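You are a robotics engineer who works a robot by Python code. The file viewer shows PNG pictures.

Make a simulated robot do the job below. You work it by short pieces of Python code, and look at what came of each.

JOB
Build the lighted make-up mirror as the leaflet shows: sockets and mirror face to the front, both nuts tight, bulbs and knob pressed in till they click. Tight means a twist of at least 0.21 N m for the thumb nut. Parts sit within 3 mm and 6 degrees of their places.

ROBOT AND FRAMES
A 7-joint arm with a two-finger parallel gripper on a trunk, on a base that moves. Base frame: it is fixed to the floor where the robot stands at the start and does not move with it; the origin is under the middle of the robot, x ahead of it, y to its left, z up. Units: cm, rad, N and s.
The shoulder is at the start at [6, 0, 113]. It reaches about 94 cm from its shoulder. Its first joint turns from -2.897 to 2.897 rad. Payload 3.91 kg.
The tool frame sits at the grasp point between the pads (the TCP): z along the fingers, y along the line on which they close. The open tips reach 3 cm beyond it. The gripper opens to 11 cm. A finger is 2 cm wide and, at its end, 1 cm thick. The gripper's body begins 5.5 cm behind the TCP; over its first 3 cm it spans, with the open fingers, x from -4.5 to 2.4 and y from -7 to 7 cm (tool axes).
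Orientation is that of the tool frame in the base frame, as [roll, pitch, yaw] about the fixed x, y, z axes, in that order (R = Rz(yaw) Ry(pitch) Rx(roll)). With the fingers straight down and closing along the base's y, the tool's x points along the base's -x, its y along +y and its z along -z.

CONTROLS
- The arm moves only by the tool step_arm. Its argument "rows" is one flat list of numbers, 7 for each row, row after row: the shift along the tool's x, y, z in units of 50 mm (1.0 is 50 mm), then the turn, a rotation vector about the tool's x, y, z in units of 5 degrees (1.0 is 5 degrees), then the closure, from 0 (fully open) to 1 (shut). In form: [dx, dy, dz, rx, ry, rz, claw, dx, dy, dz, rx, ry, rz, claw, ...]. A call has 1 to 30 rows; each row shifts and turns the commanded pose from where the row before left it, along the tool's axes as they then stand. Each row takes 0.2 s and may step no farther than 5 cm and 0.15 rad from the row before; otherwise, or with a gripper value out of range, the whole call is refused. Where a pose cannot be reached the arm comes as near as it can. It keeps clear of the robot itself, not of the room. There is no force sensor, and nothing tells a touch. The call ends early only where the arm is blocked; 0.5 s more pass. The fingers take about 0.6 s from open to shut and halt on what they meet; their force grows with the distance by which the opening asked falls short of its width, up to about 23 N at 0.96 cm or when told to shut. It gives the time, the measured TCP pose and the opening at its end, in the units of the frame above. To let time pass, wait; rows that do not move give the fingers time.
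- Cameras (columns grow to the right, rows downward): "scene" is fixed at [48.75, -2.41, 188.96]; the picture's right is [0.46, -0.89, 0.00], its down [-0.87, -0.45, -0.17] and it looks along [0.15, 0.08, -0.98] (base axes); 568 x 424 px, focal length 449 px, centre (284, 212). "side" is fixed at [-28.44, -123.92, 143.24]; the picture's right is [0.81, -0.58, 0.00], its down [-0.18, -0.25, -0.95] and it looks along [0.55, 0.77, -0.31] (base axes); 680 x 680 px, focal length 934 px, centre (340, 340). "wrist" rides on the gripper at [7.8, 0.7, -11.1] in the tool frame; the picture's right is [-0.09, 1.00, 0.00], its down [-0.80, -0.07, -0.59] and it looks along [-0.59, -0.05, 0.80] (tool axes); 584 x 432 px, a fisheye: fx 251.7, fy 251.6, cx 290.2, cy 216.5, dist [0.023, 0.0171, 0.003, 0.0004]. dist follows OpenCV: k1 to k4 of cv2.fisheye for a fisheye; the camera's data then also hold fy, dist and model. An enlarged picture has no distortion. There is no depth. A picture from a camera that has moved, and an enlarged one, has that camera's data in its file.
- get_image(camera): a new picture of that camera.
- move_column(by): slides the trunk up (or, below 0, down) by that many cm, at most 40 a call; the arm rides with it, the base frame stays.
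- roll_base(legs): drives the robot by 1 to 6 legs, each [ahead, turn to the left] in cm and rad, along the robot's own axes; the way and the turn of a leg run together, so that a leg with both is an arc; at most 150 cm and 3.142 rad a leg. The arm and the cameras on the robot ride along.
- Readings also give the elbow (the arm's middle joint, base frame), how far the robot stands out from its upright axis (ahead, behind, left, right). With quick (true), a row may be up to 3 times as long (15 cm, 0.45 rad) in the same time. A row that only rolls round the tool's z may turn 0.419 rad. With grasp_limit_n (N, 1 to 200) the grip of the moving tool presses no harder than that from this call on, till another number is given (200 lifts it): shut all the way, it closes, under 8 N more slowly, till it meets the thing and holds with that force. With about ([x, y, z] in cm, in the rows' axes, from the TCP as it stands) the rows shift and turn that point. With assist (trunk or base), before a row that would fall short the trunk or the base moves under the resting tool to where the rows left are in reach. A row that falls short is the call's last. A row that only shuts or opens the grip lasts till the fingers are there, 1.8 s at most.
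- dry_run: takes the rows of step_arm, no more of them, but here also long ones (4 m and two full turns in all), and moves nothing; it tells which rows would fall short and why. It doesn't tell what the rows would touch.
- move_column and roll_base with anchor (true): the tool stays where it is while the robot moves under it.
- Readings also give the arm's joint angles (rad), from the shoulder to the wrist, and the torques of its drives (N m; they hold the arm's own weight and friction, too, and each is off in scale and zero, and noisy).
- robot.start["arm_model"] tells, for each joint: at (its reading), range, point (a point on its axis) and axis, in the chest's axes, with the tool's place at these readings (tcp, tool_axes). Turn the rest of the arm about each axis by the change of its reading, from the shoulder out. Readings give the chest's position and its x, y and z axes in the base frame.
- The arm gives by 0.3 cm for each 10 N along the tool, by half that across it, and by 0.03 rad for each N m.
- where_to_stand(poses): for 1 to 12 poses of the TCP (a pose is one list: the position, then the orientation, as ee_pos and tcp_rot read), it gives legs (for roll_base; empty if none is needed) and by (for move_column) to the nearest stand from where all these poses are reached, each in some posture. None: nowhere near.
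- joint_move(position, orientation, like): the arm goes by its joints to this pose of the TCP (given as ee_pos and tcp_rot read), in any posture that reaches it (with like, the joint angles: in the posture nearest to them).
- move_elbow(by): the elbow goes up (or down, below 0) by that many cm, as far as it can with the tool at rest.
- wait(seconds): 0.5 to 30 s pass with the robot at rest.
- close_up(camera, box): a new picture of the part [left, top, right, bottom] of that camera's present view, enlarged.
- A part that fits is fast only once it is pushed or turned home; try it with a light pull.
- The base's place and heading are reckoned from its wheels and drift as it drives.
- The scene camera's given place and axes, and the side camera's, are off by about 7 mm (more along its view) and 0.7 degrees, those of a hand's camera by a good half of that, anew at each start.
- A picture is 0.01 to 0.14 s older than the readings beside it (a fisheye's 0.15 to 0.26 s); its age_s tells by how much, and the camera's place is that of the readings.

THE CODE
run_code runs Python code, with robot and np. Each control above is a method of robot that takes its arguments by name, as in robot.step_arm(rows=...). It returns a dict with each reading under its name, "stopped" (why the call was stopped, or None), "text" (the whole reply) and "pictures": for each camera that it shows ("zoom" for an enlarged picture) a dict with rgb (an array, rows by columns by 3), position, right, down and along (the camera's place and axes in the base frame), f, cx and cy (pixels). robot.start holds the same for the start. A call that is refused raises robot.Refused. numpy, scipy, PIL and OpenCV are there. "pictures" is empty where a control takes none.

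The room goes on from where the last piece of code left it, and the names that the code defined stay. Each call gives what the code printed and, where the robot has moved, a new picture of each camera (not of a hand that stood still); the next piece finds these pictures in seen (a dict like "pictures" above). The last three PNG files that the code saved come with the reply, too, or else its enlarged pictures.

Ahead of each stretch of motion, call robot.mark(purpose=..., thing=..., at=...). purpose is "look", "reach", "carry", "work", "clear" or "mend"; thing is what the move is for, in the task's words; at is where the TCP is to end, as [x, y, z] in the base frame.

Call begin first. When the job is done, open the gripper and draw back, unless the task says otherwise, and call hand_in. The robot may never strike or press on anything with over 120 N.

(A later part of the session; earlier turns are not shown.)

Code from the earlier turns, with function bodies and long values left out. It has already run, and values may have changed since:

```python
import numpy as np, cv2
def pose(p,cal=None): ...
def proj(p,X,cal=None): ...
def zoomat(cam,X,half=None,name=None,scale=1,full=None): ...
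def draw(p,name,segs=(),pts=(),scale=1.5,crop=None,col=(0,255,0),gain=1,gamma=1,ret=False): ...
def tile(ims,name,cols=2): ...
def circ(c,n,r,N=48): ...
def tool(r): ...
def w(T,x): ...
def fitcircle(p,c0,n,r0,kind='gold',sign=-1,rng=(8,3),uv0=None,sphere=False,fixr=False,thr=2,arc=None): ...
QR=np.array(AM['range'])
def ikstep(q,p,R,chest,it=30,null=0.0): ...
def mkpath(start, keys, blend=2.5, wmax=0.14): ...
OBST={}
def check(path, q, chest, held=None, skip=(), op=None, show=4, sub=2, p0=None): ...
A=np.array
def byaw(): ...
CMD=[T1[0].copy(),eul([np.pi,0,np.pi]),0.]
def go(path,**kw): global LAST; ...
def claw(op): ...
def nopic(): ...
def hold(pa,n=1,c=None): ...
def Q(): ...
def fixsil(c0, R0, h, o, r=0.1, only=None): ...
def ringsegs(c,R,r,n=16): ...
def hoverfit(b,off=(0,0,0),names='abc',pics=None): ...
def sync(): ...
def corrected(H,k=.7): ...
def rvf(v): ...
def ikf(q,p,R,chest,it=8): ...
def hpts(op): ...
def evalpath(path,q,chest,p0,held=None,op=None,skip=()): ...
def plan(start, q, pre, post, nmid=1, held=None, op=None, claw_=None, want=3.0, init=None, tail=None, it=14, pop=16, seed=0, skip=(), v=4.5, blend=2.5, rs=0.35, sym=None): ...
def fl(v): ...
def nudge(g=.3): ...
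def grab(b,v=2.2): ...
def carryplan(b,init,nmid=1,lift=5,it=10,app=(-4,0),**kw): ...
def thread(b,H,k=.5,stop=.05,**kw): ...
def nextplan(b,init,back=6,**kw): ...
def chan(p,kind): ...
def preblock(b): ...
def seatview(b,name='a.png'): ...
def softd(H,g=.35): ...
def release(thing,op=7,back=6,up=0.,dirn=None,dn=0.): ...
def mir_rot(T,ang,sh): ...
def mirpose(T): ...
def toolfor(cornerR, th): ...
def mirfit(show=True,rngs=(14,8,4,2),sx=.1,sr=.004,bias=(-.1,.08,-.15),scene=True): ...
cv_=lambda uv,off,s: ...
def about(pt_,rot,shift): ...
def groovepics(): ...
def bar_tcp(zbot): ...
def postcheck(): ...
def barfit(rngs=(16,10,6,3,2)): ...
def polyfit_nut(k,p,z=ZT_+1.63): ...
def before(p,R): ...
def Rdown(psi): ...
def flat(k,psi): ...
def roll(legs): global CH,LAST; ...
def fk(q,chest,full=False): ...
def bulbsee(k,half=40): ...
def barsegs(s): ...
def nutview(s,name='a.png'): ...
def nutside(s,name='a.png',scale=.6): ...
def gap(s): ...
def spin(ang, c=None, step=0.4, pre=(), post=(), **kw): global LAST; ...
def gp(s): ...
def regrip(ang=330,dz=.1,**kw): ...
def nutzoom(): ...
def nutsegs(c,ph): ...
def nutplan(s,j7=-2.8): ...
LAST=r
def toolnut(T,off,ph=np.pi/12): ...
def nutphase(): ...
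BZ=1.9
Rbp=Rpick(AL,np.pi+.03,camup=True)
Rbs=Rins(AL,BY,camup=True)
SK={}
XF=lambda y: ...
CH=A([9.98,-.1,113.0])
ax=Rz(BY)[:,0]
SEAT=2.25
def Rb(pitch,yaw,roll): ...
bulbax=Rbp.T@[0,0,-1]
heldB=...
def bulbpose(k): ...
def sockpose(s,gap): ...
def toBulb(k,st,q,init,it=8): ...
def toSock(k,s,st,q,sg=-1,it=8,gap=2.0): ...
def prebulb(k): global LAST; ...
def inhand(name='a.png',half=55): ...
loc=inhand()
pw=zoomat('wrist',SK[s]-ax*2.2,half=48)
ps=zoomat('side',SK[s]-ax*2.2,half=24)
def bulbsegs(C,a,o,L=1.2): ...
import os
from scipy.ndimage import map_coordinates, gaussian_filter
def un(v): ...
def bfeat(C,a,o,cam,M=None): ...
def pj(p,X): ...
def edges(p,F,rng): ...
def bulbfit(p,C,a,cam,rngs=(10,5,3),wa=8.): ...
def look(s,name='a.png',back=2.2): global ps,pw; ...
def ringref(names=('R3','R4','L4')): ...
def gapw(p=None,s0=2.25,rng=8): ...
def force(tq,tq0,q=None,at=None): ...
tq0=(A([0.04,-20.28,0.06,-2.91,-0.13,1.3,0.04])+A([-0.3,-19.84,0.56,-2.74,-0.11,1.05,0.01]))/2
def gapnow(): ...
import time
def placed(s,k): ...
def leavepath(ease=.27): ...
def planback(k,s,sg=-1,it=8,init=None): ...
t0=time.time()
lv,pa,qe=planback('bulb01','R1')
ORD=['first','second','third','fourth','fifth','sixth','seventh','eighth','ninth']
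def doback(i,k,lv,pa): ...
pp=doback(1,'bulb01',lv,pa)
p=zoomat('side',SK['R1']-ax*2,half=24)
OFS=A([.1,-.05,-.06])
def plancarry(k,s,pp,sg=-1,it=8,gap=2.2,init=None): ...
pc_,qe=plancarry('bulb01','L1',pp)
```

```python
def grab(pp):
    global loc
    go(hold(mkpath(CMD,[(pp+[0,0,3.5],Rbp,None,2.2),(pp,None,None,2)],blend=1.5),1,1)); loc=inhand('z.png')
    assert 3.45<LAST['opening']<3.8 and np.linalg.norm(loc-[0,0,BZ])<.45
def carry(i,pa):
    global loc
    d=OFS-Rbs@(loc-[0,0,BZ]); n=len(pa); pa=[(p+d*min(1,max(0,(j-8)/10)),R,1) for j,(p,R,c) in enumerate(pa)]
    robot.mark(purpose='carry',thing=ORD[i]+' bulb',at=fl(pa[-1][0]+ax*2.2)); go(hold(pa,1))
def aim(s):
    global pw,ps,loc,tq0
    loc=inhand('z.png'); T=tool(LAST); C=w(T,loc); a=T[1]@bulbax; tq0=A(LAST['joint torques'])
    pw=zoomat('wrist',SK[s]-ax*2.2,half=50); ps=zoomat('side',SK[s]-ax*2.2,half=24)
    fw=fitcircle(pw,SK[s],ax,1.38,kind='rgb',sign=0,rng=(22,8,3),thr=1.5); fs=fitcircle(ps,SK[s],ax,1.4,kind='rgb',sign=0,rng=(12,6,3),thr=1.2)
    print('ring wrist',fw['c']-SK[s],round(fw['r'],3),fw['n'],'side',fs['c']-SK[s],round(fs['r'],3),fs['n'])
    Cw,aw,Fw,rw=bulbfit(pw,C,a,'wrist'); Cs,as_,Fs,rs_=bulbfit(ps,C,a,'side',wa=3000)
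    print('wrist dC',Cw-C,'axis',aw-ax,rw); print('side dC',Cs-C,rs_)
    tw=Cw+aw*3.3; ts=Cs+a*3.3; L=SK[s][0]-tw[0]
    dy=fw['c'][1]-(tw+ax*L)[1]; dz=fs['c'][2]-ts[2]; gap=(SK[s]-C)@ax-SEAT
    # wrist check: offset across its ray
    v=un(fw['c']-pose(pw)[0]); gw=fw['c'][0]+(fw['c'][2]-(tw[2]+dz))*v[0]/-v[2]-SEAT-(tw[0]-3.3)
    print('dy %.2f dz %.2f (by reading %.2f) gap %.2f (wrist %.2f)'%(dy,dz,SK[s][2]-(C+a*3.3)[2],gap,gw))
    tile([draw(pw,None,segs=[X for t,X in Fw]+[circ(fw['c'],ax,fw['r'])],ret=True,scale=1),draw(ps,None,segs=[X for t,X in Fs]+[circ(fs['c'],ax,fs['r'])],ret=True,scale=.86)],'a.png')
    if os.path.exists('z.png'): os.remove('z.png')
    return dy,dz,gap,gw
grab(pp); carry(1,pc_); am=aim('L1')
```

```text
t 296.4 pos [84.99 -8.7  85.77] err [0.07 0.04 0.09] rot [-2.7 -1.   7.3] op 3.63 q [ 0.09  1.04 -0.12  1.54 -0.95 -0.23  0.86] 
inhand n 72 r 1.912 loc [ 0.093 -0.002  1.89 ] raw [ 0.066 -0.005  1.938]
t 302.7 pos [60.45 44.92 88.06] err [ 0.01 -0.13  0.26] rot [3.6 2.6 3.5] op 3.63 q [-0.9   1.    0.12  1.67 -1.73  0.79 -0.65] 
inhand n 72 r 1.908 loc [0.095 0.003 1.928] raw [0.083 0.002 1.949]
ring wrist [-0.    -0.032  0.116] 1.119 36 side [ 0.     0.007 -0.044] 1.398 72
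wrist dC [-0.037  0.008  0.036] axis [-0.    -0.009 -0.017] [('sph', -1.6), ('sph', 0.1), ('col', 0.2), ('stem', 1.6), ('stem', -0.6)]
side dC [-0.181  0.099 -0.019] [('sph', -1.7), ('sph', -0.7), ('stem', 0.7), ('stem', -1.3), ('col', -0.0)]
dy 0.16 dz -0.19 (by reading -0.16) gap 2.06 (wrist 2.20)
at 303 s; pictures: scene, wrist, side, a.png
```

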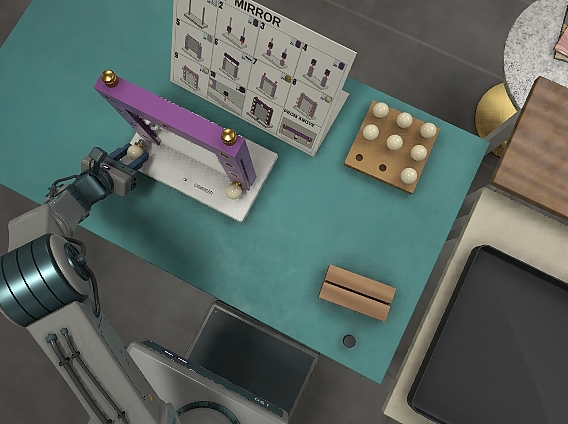

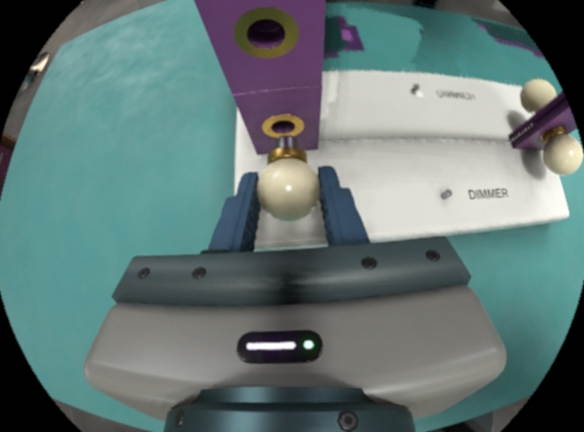

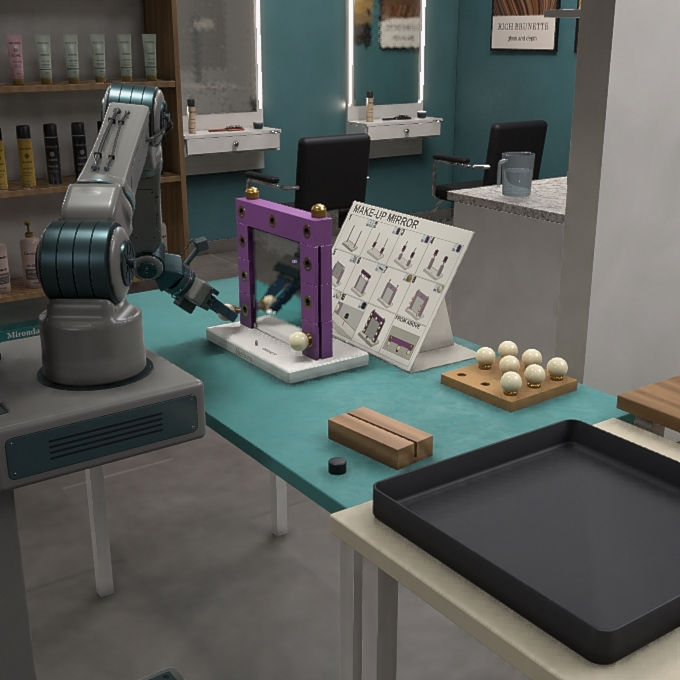

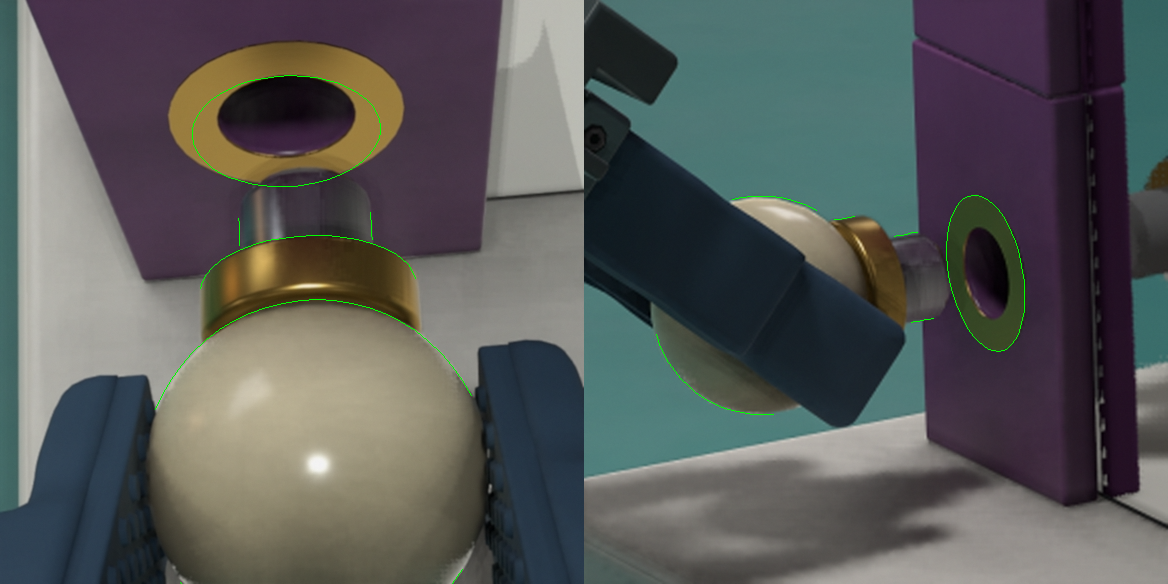

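```python
def ringfind(p,s):
    G=p['rgb'].astype(float); gold=gaussian_filter((G[...,1]-G[...,2])/(G.sum(2)+20),1.5); best=(-9,None)
    t=np.radians(np.linspace(-130,130,30)); U=np.outer(np.cos(t),[0,0,1.])+np.outer(np.sin(t),np.cross([0,0,1.],ax))
    for dy in np.arange(-.5,.51,.07):
        for dz in np.arange(-.5,1.0,.07):
            c=SK[s]+[0,dy,dz]; i,o_=proj(p,c+U*1.25),proj(p,c+U*1.47)
            v=(map_coordinates(gold,i.T[::-1],order=1)-map_coordinates(gold,o_.T[::-1],order=1)).mean()
            if v>best[0]: best=(v,c)
    return fitcircle(p,best[1],ax,1.36,kind='rgb',sign=0,rng=(7,3),thr=1.5)
def aim(s):
    global pw,ps,loc,tq0
    loc=inhand('z.png'); T=tool(LAST); C=w(T,loc); a=T[1]@bulbax; tq0=A(LAST['joint torques'])
    pw=zoomat('wrist',SK[s]-ax*2.2,half=50); ps=zoomat('side',SK[s]-ax*2.2,half=24)
    fw=ringfind(pw,s); fs=fitcircle(ps,SK[s],ax,1.4,kind='rgb',sign=0,rng=(12,6,3),thr=1.2)
    print('ring wrist',fw['c']-SK[s],round(fw['r'],3),fw['n'],'side',fs['c']-SK[s],round(fs['r'],3),fs['n'])
    Cw,aw,Fw,rw=bulbfit(pw,C,a,'wrist'); Cs,as_,Fs,rs_=bulbfit(ps,C,a,'side',wa=3000)
    print('wrist dC',Cw-C,'axis',aw-ax,rw); print('side dC',Cs-C,rs_)
    tw=Cw+aw*3.3; ts=Cs+a*3.3; L=SK[s][0]-tw[0]
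    dy=fw['c'][1]-(tw+ax*L)[1]; dz=fs['c'][2]-ts[2]; gap=(SK[s]-C)@ax-SEAT
    v=un(fw['c']-pose(pw)[0]); gw=fw['c'][0]+(fw['c'][2]-(tw[2]+dz))*v[0]/-v[2]-SEAT-(tw[0]-3.3)
    print('dy %.2f dz %.2f (by reading %.2f) gap %.2f (wrist %.2f)'%(dy,dz,SK[s][2]-(C+a*3.3)[2],gap,gw))
    tile([draw(pw,None,segs=[X for t,X in Fw]+[circ(fw['c'],ax,fw['r'])],ret=True,scale=1),draw(ps,None,segs=[X for t,X in Fs]+[circ(fs['c'],ax,fs['r'])],ret=True,scale=.86)],'a.png')
    if os.path.exists('z.png'): os.remove('z.png')
    return dy,dz,gap,gw
am=aim('L1')
```

```text
inhand n 72 r 1.907 loc [0.088 0.004 1.936] raw [0.082 0.003 1.948]
ring wrist [ 0.    -0.056  0.446] 1.366 71 side [ 0.     0.007 -0.044] 1.398 72
wrist dC [-0.046  0.007  0.059] axis [-0.    -0.009 -0.023] [('sph', -1.7), ('sph', 0.5), ('col', 0.3), ('stem', 0.6), ('stem', -0.5)]
side dC [-0.183  0.104 -0.01 ] [('sph', -1.5), ('sph', -0.9), ('stem', 0.6), ('stem', -1.2), ('col', 0.1)]
dy 0.14 dz -0.19 (by reading -0.15) gap 2.06 (wrist 2.44)
at 303 s; pictures: a.png
```

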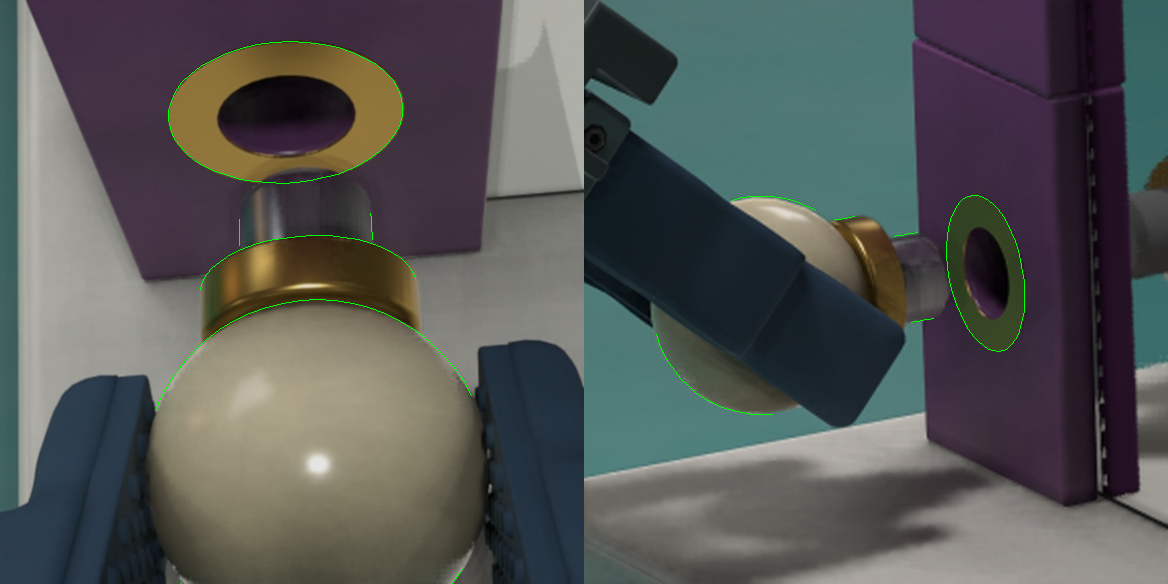

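```python
go(hold(mkpath(CMD,[(CMD[0]+ax*.7+[0,.08,-.1],None,1,.5)],blend=.2),1)); am=aim('L1')
```

```text
t 303.3 pos [61.03 45.23 87.84] err [-0.11  0.11  0.14] rot [3.6 2.6 3.5] op 3.63 q [-0.9   1.01  0.12  1.65 -1.73  0.78 -0.67] 
inhand n 72 r 1.91 loc [0.106 0.002 1.912] raw [0.084 0.    1.949]
ring wrist [0.    0.144 0.463] 1.352 63 side [-0.    -0.008 -0.036] 1.402 69
wrist dC [ 0.039  0.003 -0.107] axis [-0.    -0.008  0.012] [('sph', -0.9), ('sph', -0.1), ('col', -0.0), ('stem', 0.2), ('stem', -4.3)]
side dC [-0.032  0.037  0.03 ] [('sph', -1.6), ('sph', -1.4), ('stem', 2.9), ('stem', -0.6), ('col', -0.1)]
dy 0.03 dz -0.03 (by reading 0.04) gap 1.49 (wrist 1.83)
at 303 s; pictures: scene, wrist, side, a.png
```

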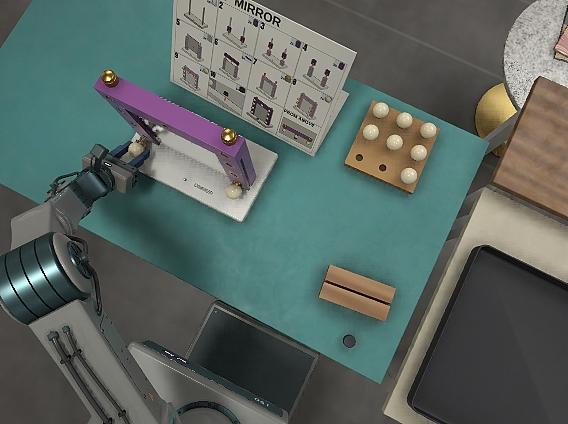

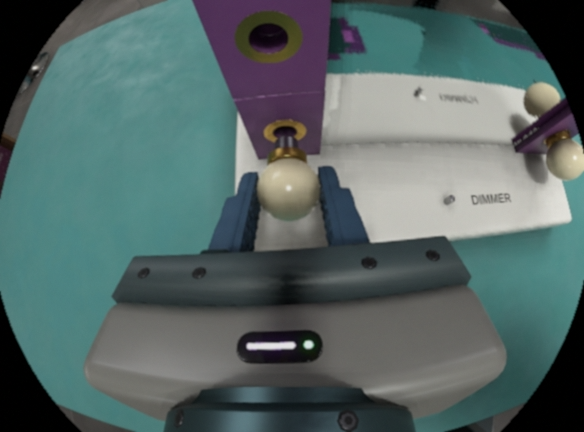

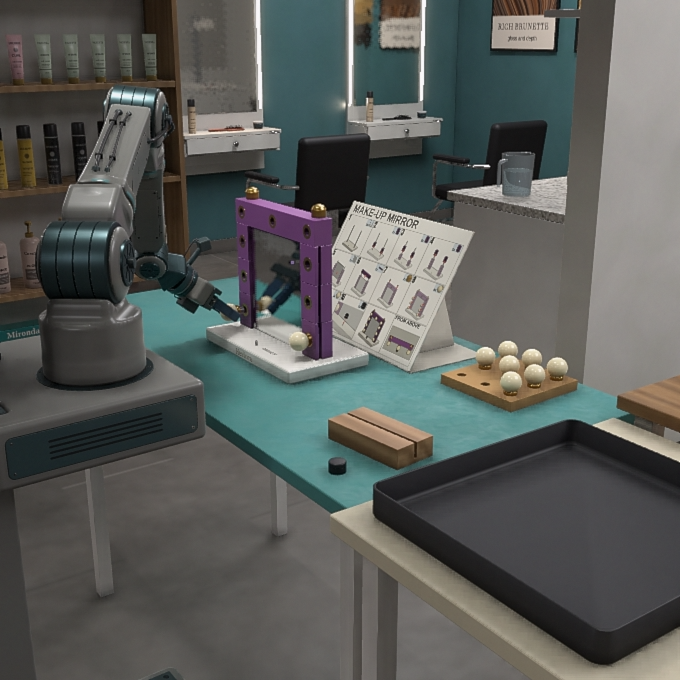

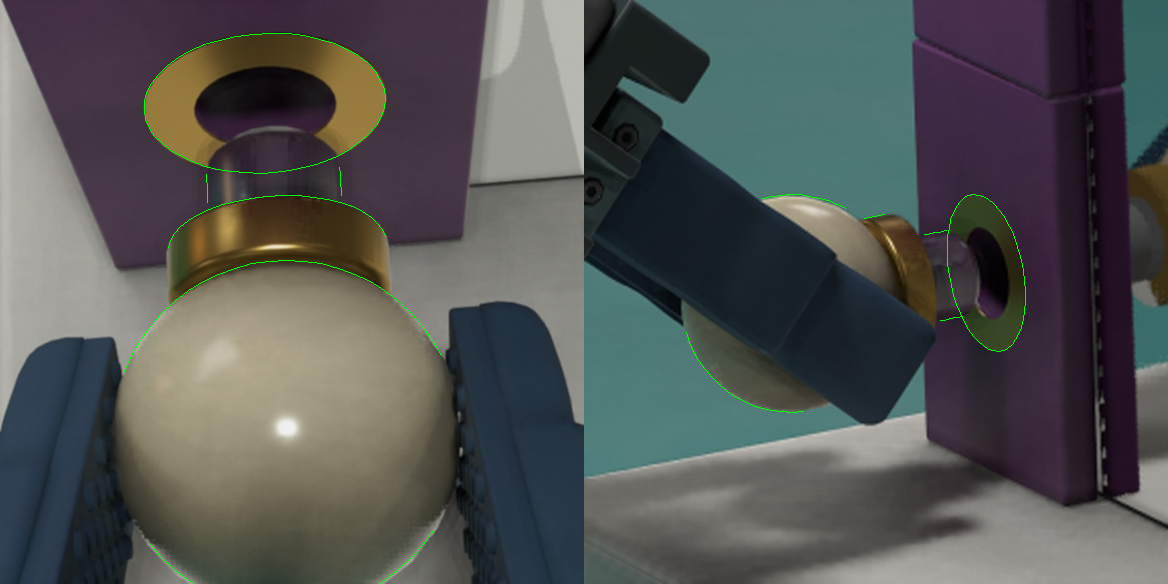

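```python
def Fx(): return force(LAST['joint torques'],tq0)[0]
def enter(i,dy,dz,gap):
    global tq0
    p0=CMD[0]+[0,dy,dz]; robot.mark(purpose='carry',thing=ORD[i]+' bulb',at=fl(p0+ax*gap))
    go(hold(mkpath(CMD,[(p0+ax*max(gap-1.35,.1),None,1,.6),(p0+ax*(gap-.6),None,1,.4)],blend=.2),1)); F=Fx(); g=gapnow(); print('  entered: gap',g,'F',F)
    assert F[0]<4.5 and g[0]<1.0
    return g[0]
def press(i,g,over=.55):
    robot.mark(purpose='work',thing=ORD[i]+' bulb',at=fl(CMD[0]+ax*g))
    go(hold(mkpath(CMD,[(CMD[0]+ax*(g-.07+over),None,1,.35)],blend=.2),1)); F=Fx(); g2=gapnow(); print('  pressed: gap',g2,'F',F)
    return F,g2[0]
def pull(F,k=20.):
    go(hold(mkpath(CMD,[(CMD[0]-ax*(F[0]+3.3)/k,None,1,.4)],blend=.2),1)); F=Fx(); print('  pulled: gap',gapnow(),'F',F)
    if F[0]>-2.8 and gapnow()[0]<.07:
        go(hold([(CMD[0]-ax*min(.2,(F[0]+4.)/k),CMD[1],1)],2)); F=Fx(); print('  pulled: gap',gapnow(),'F',F)
    return F
g=enter(1,.0,-.03,1.62); F,g2=press(1,g)
if F[0]>8 and g2<.07: F=pull(F)
look('L1')
```

```text
t 304.4 pos [62.08 44.96 87.88] err [-0.08 -0.16  0.21] rot [3.6 2.6 1.5] op 3.63 q [-0.88  1.02  0.12  1.62 -1.72  0.77 -0.69] 
  entered: gap (np.float64(0.58), np.float64(0.186)) F [ 0.6  0.5 -0.2]
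t 305.5 pos [62.68 45.05 87.76] err [-0.54 -0.06  0.09] rot [2.4 5.7 2.9] op 3.63 q [-0.87  1.02  0.11  1.61 -1.72  0.75 -0.71] 
  pressed: gap (np.float64(0.03), np.float64(0.26)) F [7.9 3.6 0.3]
in hand: dC [-0.036 -0.009  0.042] axis [ 0.013  0.011 -0.011] [('sph', 0.3), ('sph', 0.0), ('col', -0.1), ('stem', -3.3), ('stem', -0.7)]
at 306 s; pictures: scene, wrist, side, a.png
```

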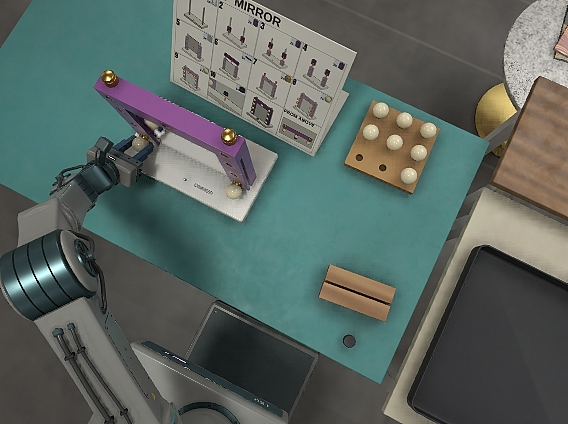

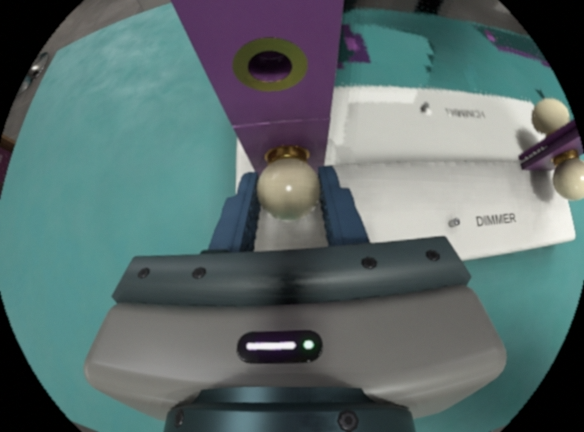

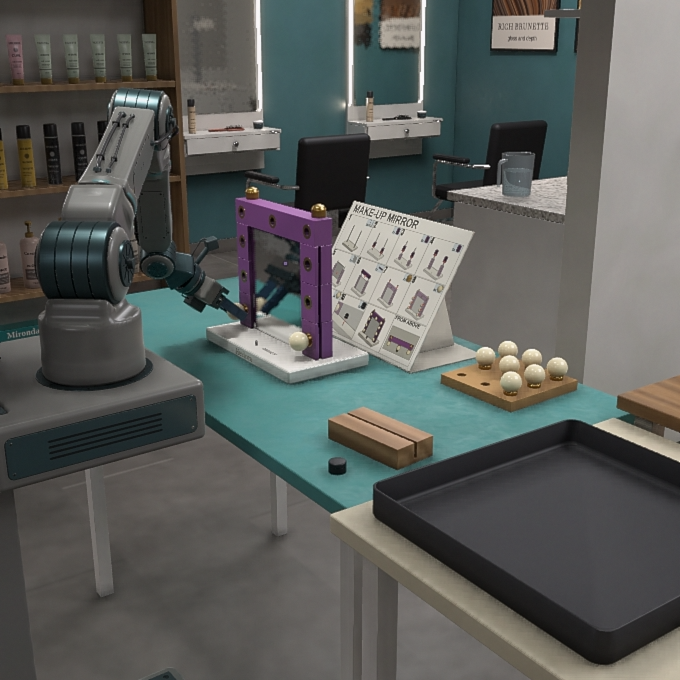

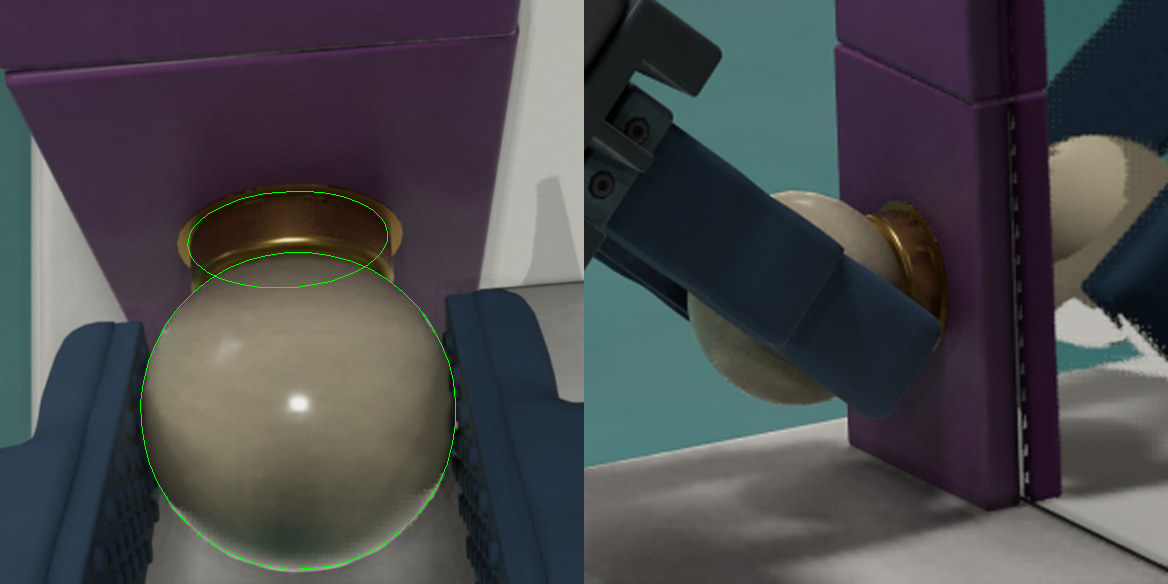

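```python
go([(CMD[0]+ax*.2,CMD[1],1)]); F=Fx(); print(F)
F=pull(F,k=F[0]/.72); nopic()
```

```text
t 305.9 pos [62.68 45.05 87.76] err [-0.74 -0.06  0.09] rot [2.4 7.7 5.9] op 3.63 q [-0.87  1.02  0.12  1.61 -1.72  0.75 -0.71] 
[13.4  4.4 -1.1]
t 306.8 pos [62.67 45.04 87.75] err [ 0.15 -0.07  0.08] rot [3.  2.7 8.7] op 3.63 q [-0.88  1.02  0.11  1.62 -1.73  0.76 -0.7 ] 
  pulled: gap (np.float64(0.03), np.float64(0.26)) F [-3.3 -2.8  0.8]
at 307 s; pictures: scene, wrist, side, z.png
```

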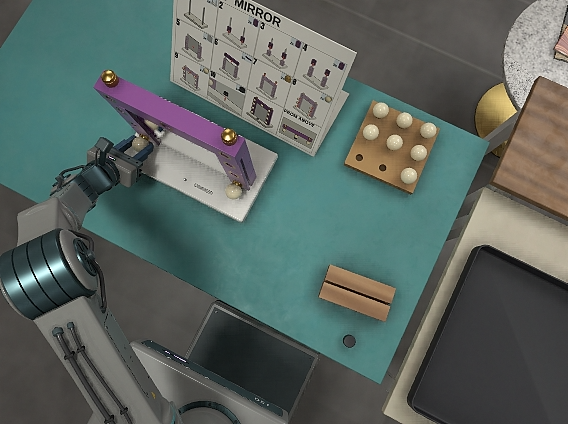

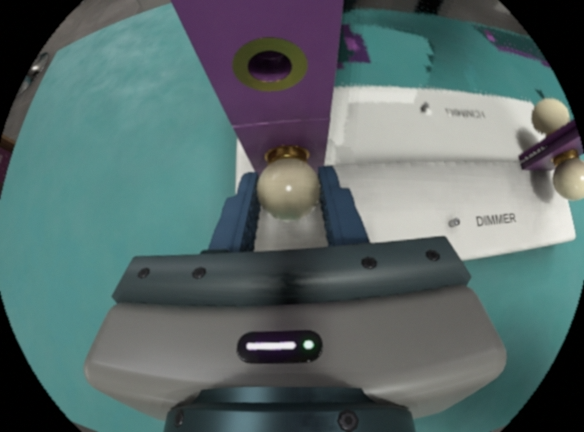

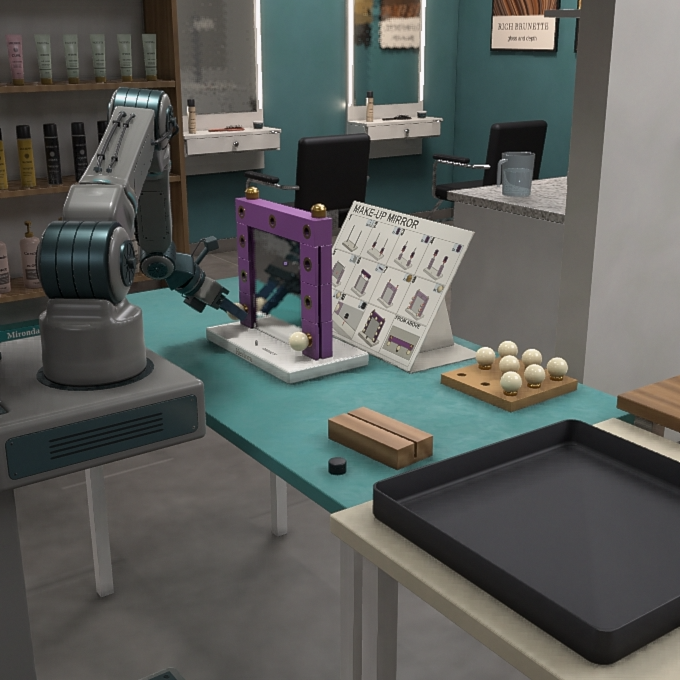

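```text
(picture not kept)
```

```python
go(hold([(CMD[0]-ax*.1+[0,.14,0],CMD[1],1)],2)); print(gapnow(),force(LAST['joint torques'],tq0)); nopic()
placed('L1','bulb01')
lv,pa,qe=planback('bulb02','L1'); print(np.round([p for p,R,c in pa],1)[::3])
```

```text
t 307.5 pos [62.67 45.04 87.74] err [ 0.25 -0.21  0.07] rot [ 2.9 -1.3  6.7] op 3.63 q [-0.88  1.02  0.11  1.61 -1.73  0.76 -0.69] 
(np.float64(0.03), np.float64(0.264)) (array([-5.6,  2. , -0.6]), array([-0.53,  0.42, -0.45, -0.89,  0.23,  0.02,  0.14]))
  cost 43.3 rows 28 short 0.0 margin 0.39 j 4 maxstep 0.23 err 0.002 qend [-0.01  0.95 -0.43  1.62 -1.28 -0.46  1.28] tail [ 0.01  1.09 -0.41  1.5  -1.21 -0.45  1.25]
  rows 28 ikerr 0.0001 q [-0.    0.95 -0.42  1.62 -1.28 -0.45  1.28] margin 0.29 j 4 maxstep 0.21
    [(0.99, 'finger', 'inL1', 0), (2.93, 'finger', 'bulb02', 27), (3.64, 'finger', 'base', 0), (4.14, 'body', 'colR', 14)]
[[ 58.5  44.9  89.4]
 [ 55.7  40.1  92.6]
 [ 52.4  34.5  96.4]
 [ 51.3  27.7  98.3]
 [ 54.6  18.8  96.6]
 [ 58.    9.9  94.9]
 [ 62.1   1.3  93.3]
 [ 69.8  -5.1  92.6]
 [ 77.8 -11.3  92. ]
 [ 82.6 -14.9  91.6]]
at 308 s; pictures: scene, wrist, side, z.png
```

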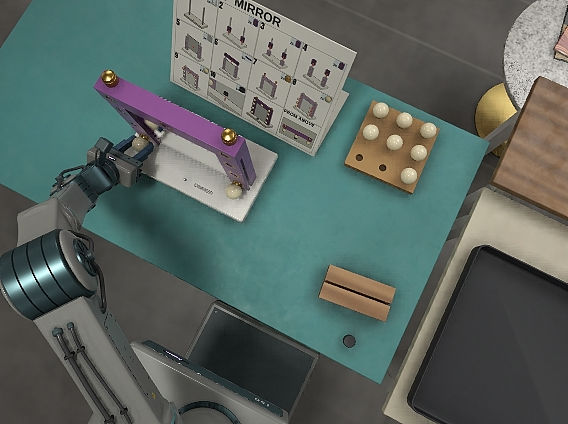

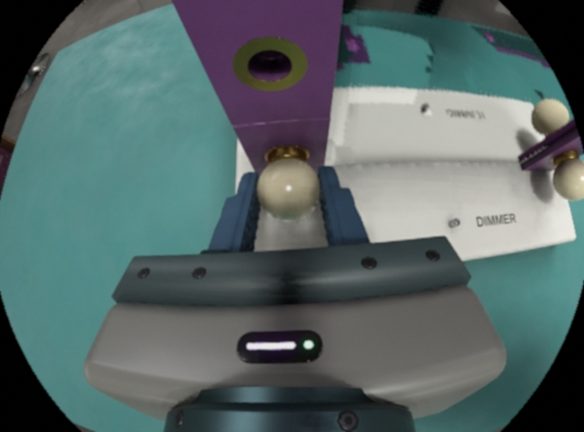

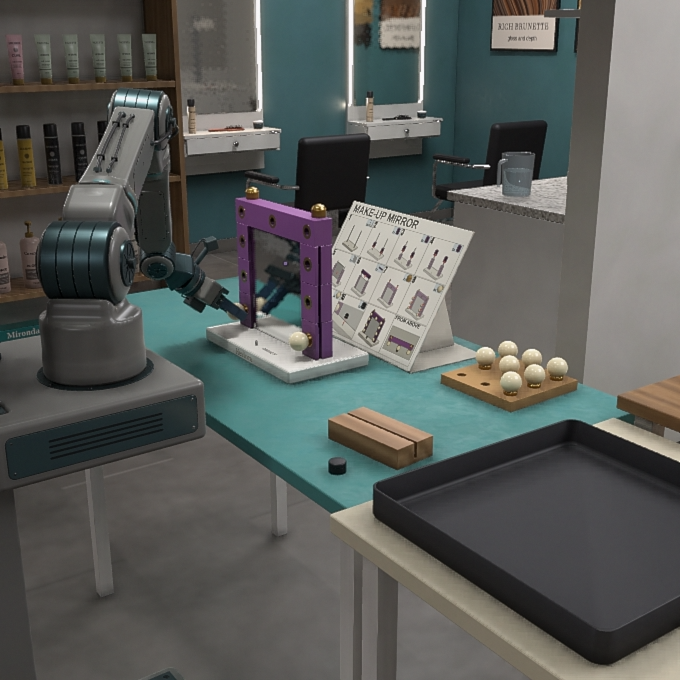

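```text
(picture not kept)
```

```python
lv=[(p+[0,-.12,0],R,c) for p,R,c in lv]
pp=doback(2,'bulb02',lv,pa); print(pp, bulbpose('bulb02'))
def seatcheck(names):
    ims=[]
    for s in names:
        c=SK[s]-ax*SEAT; p=zoomat('side',SK[s]-ax*2,half=20); ims.append(draw(p,None,segs=[circ(c,c-pose(p)[0],1.905)],scale=.45,ret=True))
    tile(ims,'b.png',cols=min(3,len(ims)))
seatcheck(['R1','L1'])
def plancarry(k,s,pp,sg=-1,it=8,gap=1.9,init=None,seed=0):
    q=Q()
    for p,R,c in mkpath(CMD,[(pp,None,None,1)],blend=1): q=ikstep(q,p,R,CH)[0]
    st=(pp,Rbp,1); OBST.pop(k,None); hv=sockpose(s,gap)
    init=init or [(A([min(pp[0]-13,72),pp[1]+3,98]),Rb(48,0,sg*55)),(A([54,hv[1]-(8 if s[0]=='R' else 14),max(hv[2]+3,96)]),Rb(43,0,sg*135))]
    pa,qe=plan(st,q,[(pp+[0,0,4.5],None,1,2)],[(hv-ax*2.6,Rbs,1,3.5),(hv,None,1,1.3)],held=heldB,op=3.8,tail=[(sockpose(s,0),None,1,2)],init=init,it=it,blend=2,seed=seed,skip=(('held','bulbs'),('held','table')))
    check(pa,q,CH,held=heldB,op=3.8,p0=st[:2],show=6); return pa,qe
pc_,qe=plancarry('bulb02','R2',pp); print(np.round([p for p,R,c in pc_],1)[::2])
```

```text
t 309.1 pos [58.59 45.02 89.24] err [-0.1  -0.14  0.07] rot [-1.7  2.7  2.2] op 5.24 q [-0.92  0.96  0.15  1.71 -1.71  0.82 -0.66] 
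t 315.3 pos [ 82.81 -14.9   91.52] err [ 0.25  0.   -0.11] rot [-0.4 -0.9  1.2] op 5.08 q [ 0.03  0.95 -0.38  1.61 -1.3  -0.43  1.26] 
bulb02 n 72 r 1.897 by size [ 0.091 -0.181 -0.008] reading err [ 0.246  0.    -0.114]
[ 84.91  -15.082  85.741] [ 85.064 -14.9    85.634]
  cost 80.7 rows 30 short 1.46 margin 0.2 j 4 maxstep 0.27 err 0.002 qend [-0.5   0.61  0.12  2.34 -2.37  0.76 -0.24] tail [-0.49  0.61  0.11  2.32 -2.38  0.75 -0.25]
  rows 30 ikerr 0.0 q [-0.5   0.61  0.12  2.34 -2.37  0.76 -0.24] margin 0.1 j 4 maxstep 0.27
    [(-1.0, 'held', 'bulbs', 0), (0.61, 'held', 'colR', 29), (1.01, 'held', 'table', 0), (1.11, 'finger', 'bulbs', 0), (2.43, 'held', 'mirror', 29), (2.57, 'held', 'postR', 29)]
[[ 84.9 -15.1  86.3]
 [ 84.6 -15.   89.4]
 [ 81.4 -13.9  89.8]
 [ 77.2 -12.5  89.4]
 [ 74.3 -10.3  89.7]
 [ 72.3  -7.4  90.6]
 [ 70.3  -4.5  91.6]
 [ 68.3  -1.6  92.5]
 [ 66.3   1.3  93.4]
 [ 64.3   4.2  94.4]
 [ 62.3   7.1  95.3]
 [ 60.3   9.9  96.2]
 [ 58.6  13.8  96.6]
 [ 58.3  19.3  95.6]
 [ 60.2  20.1  95.4]]
at 315 s; pictures: scene, wrist, side, a.png, b.png
```

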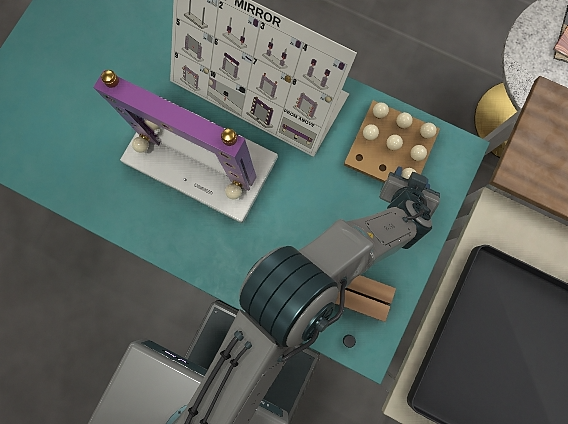

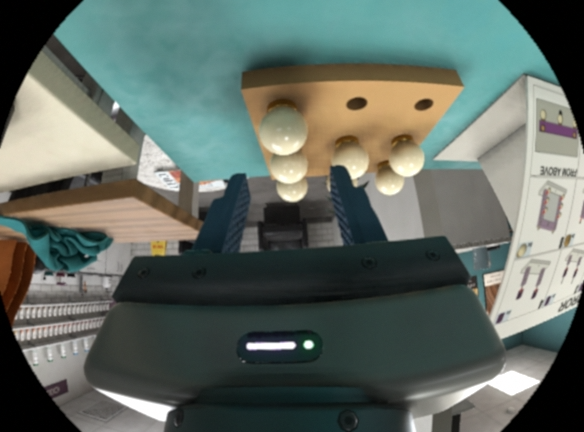

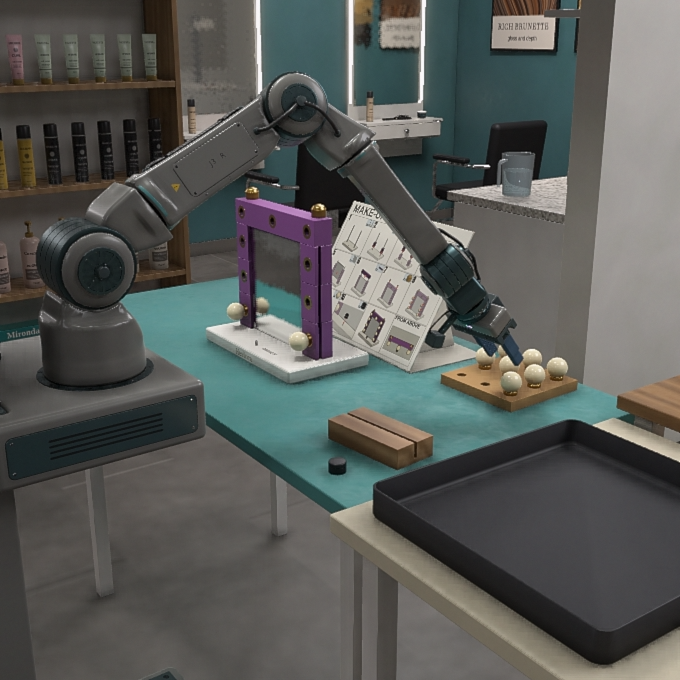

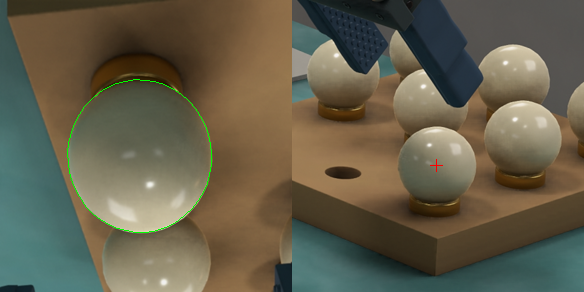

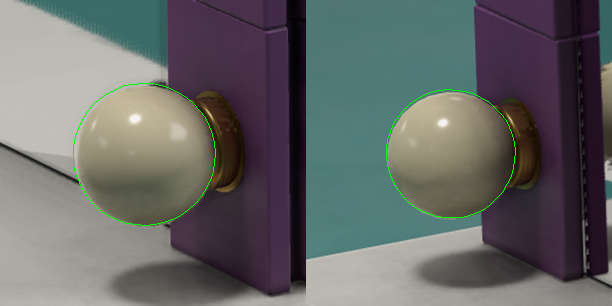

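```python
print(QR.T)
for s,q0 in [('R2',qe),('R3',qe),('R4',qe),('M4',qe),('L4',qe),('L3',qe),('L2',qe)]:
    out=[]
    for g in (0,2,4.5):
        q,e=ikstep(q0,sockpose(s,g),Rbs,CH,it=80); out.append((q.round(2).tolist() if g==0 else round(q[3],2),round(e,3)))
    print(s,out)
for k in ['bulb10','bulb12','bulb20','bulb22']:
    q,e=ikstep(Q(),bulbpose(k),Rbp,CH,it=80); print(k,q.round(2),round(e,4))
nopic()
```

```text
[[-2.862 -1.466 -2.566  0.035 -2.862 -2.007 -3.002]
 [ 2.862  2.059  2.566  2.566  2.862  2.007  3.002]]
R2 [([-0.48, 0.62, 0.1, 2.29, -2.38, 0.73, -0.27], np.float64(0.0)), (np.float64(2.34), np.float64(0.0)), (np.float64(2.4), np.float64(0.0))]
R3 [([-0.52, 0.42, 0.06, 2.3, -2.19, 0.57, -0.48], np.float64(0.0)), (np.float64(2.35), np.float64(0.0)), (np.float64(2.41), np.float64(0.0))]
R4 [([-0.58, 0.26, -0.01, 2.26, -1.91, 0.47, -0.79], np.float64(0.0)), (np.float64(2.31), np.float64(0.0)), (np.float64(2.37), np.float64(0.0))]
M4 [([-0.77, 0.42, 0.04, 2.0, -1.52, 0.61, -1.03], np.float64(0.0)), (np.float64(2.04), np.float64(0.0)), (np.float64(2.1), np.float64(0.0))]
L4 [([-0.86, 0.63, 0.14, 1.63, -1.3, 0.8, -1.23], np.float64(0.0)), (np.float64(1.67), np.float64(0.0)), (np.float64(1.73), np.float64(0.0))]
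L3 [([-0.87, 0.73, 0.13, 1.66, -1.44, 0.77, -1.05], np.float64(0.0)), (np.float64(1.71), np.float64(0.0)), (np.float64(1.76), np.float64(0.0))]
L2 [([-0.87, 0.87, 0.13, 1.66, -1.6, 0.76, -0.86], np.float64(0.0)), (np.float64(1.7), np.float64(0.0)), (np.float64(1.75), np.float64(0.0))]
bulb10 [-0.03  1.15 -0.14  1.29 -1.59 -0.13  1.64] 0.0001
bulb12 [ 0.06  1.22 -0.36  1.18 -1.62 -0.39  1.69] 0.0001
bulb20 [-0.17  1.36 -0.53  0.91 -1.92 -0.4   2.32] 0.0
bulb22 [ 0.04  1.44 -0.55  0.73 -1.91 -0.53  2.23] 0.0001
at 315 s; pictures: z.png
```

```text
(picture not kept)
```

```python
grab(pp); carry(2,pc_); am=aim('R2')
```

```text
t 317.1 pos [ 84.85 -15.1   85.82] err [-0.06 -0.02  0.08] rot [0.4 1.1 3. ] op 3.62 q [ 0.04  1.1  -0.37  1.48 -1.21 -0.43  1.22] 
inhand n 71 r 1.878 loc [-0.044  0.002  2.127] raw [0.064 0.011 1.938]
t 323.4 pos [60.55 19.92 95.56] err [ 0.06 -0.16  0.05] rot [3.  3.6 0.7] op 3.62 q [-0.47  0.6   0.14  2.34 -2.37  0.76 -0.26] 
t 323.7 pos [60.53 19.93 95.57] err [ 0.04 -0.15  0.06] rot [4.3 3.6 5.2] op 3.62 q [-0.47  0.6   0.14  2.34 -2.37  0.76 -0.26] 
inhand n 72 r 1.874 loc [-0.042  0.003  2.169] raw [0.084 0.014 1.95 ]
ring wrist [ 0.    -0.123  0.035] 1.393 62 side [ 0.     0.031 -0.011] 1.397 71
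wrist dC [ 0.078  0.007 -0.174] axis [-0.     0.005  0.014] [('sph', 0.1), ('sph', 1.0), ('col', 0.0), ('stem', 0.5), ('stem', -0.2)]
side dC [-0.092  0.093  0.084] [('sph', -0.6), ('sph', -1.1), ('stem', 1.7), ('stem', -2.6), ('col', -1.8)]
dy 0.04 dz -0.05 (by reading 0.04) gap 1.73 (wrist 1.81)
at 324 s; pictures: scene, wrist, side, a.png
```

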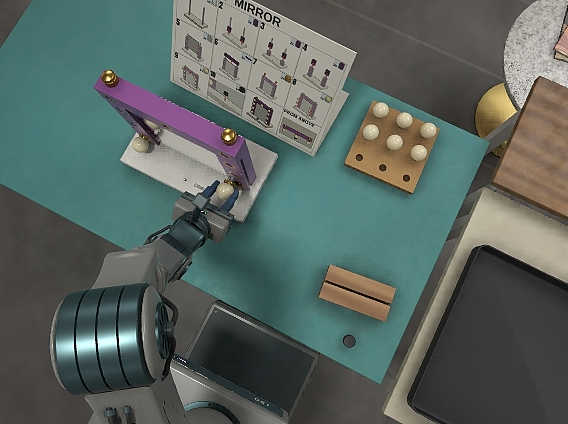

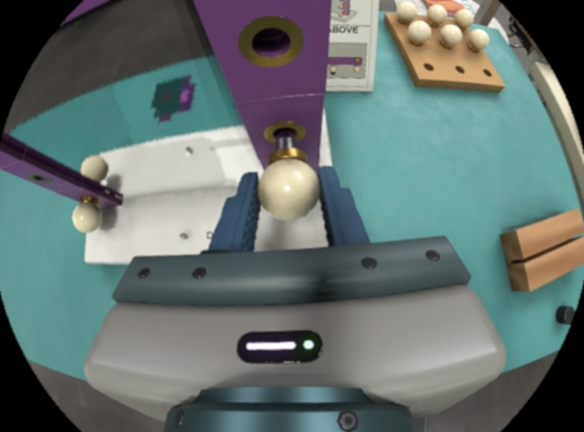

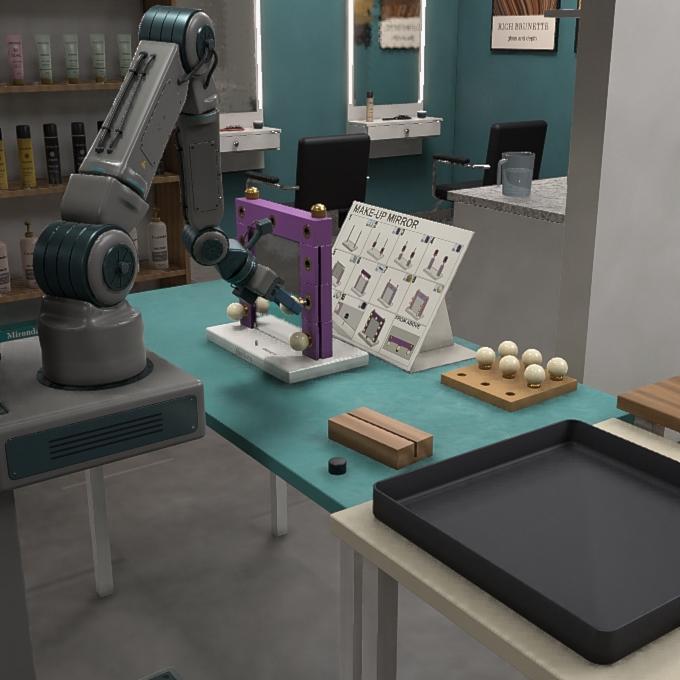

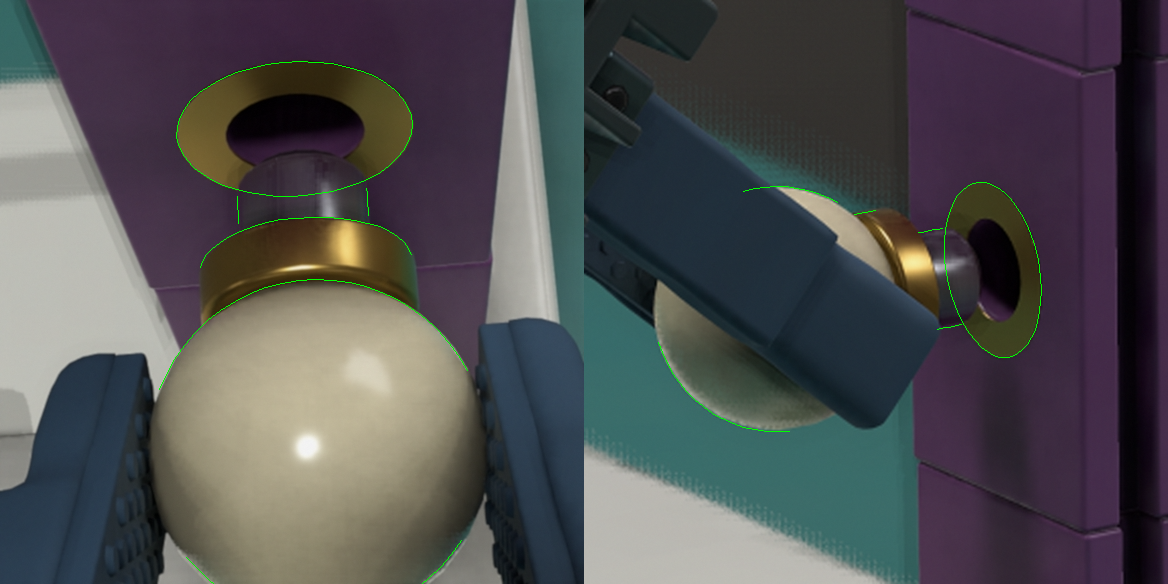

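```python
def pull(back,dy=0.):
    go(hold(mkpath(CMD,[(CMD[0]-ax*back+[0,dy,0],None,1,.42)],blend=.2),1)); F=Fx(); g=gapnow(); print('  pulled: gap',g,'F',F); return F,g[0]
def seat(i,s,dy,dz,gap,over=.6):
    g=enter(i,dy,dz,gap); F,g2=press(i,g,over)
    if F[0]>7 and g2<.08: F,g3=pull(over+.24,{'L':.07,'M':.04,'R':.0}[s[0]])
    look(s)
seat(2,'R2',.0,-.03,1.8)
```

```text
t 324.7 pos [61.74 19.99 95.62] err [ 0.05 -0.08  0.14] rot [4.3 3.6 5.2] op 3.62 q [-0.46  0.61  0.14  2.31 -2.38  0.74 -0.27] 
  entered: gap (np.float64(0.72), np.float64(0.245)) F [ 1.9  0.2 -1.5]
t 325.8 pos [62.36 20.2  95.5 ] err [-0.58  0.14  0.02] rot [ 5.6 11.6  4.7] op 3.62 q [-0.45  0.61  0.13  2.29 -2.38  0.71 -0.29] 
  pressed: gap (np.float64(0.03), np.float64(0.275)) F [12.2  0.9  0.7]
t 326.9 pos [62.35 20.21 95.48] err [0.25 0.14 0.  ] rot [4.9 2.6 3. ] op 3.62 q [-0.45  0.61  0.13  2.3  -2.38  0.73 -0.28] 
  pulled: gap (np.float64(0.04), np.float64(0.276)) F [-2.6 -2.   2.5]
in hand: dC [-0.101 -0.016  0.213] axis [ 0.07   0.023 -0.065] [('sph', 0.3), ('sph', 0.4), ('col', -0.2), ('stem', 0.1), ('stem', -0.5)]
at 327 s; pictures: scene, wrist, side, a.png
```

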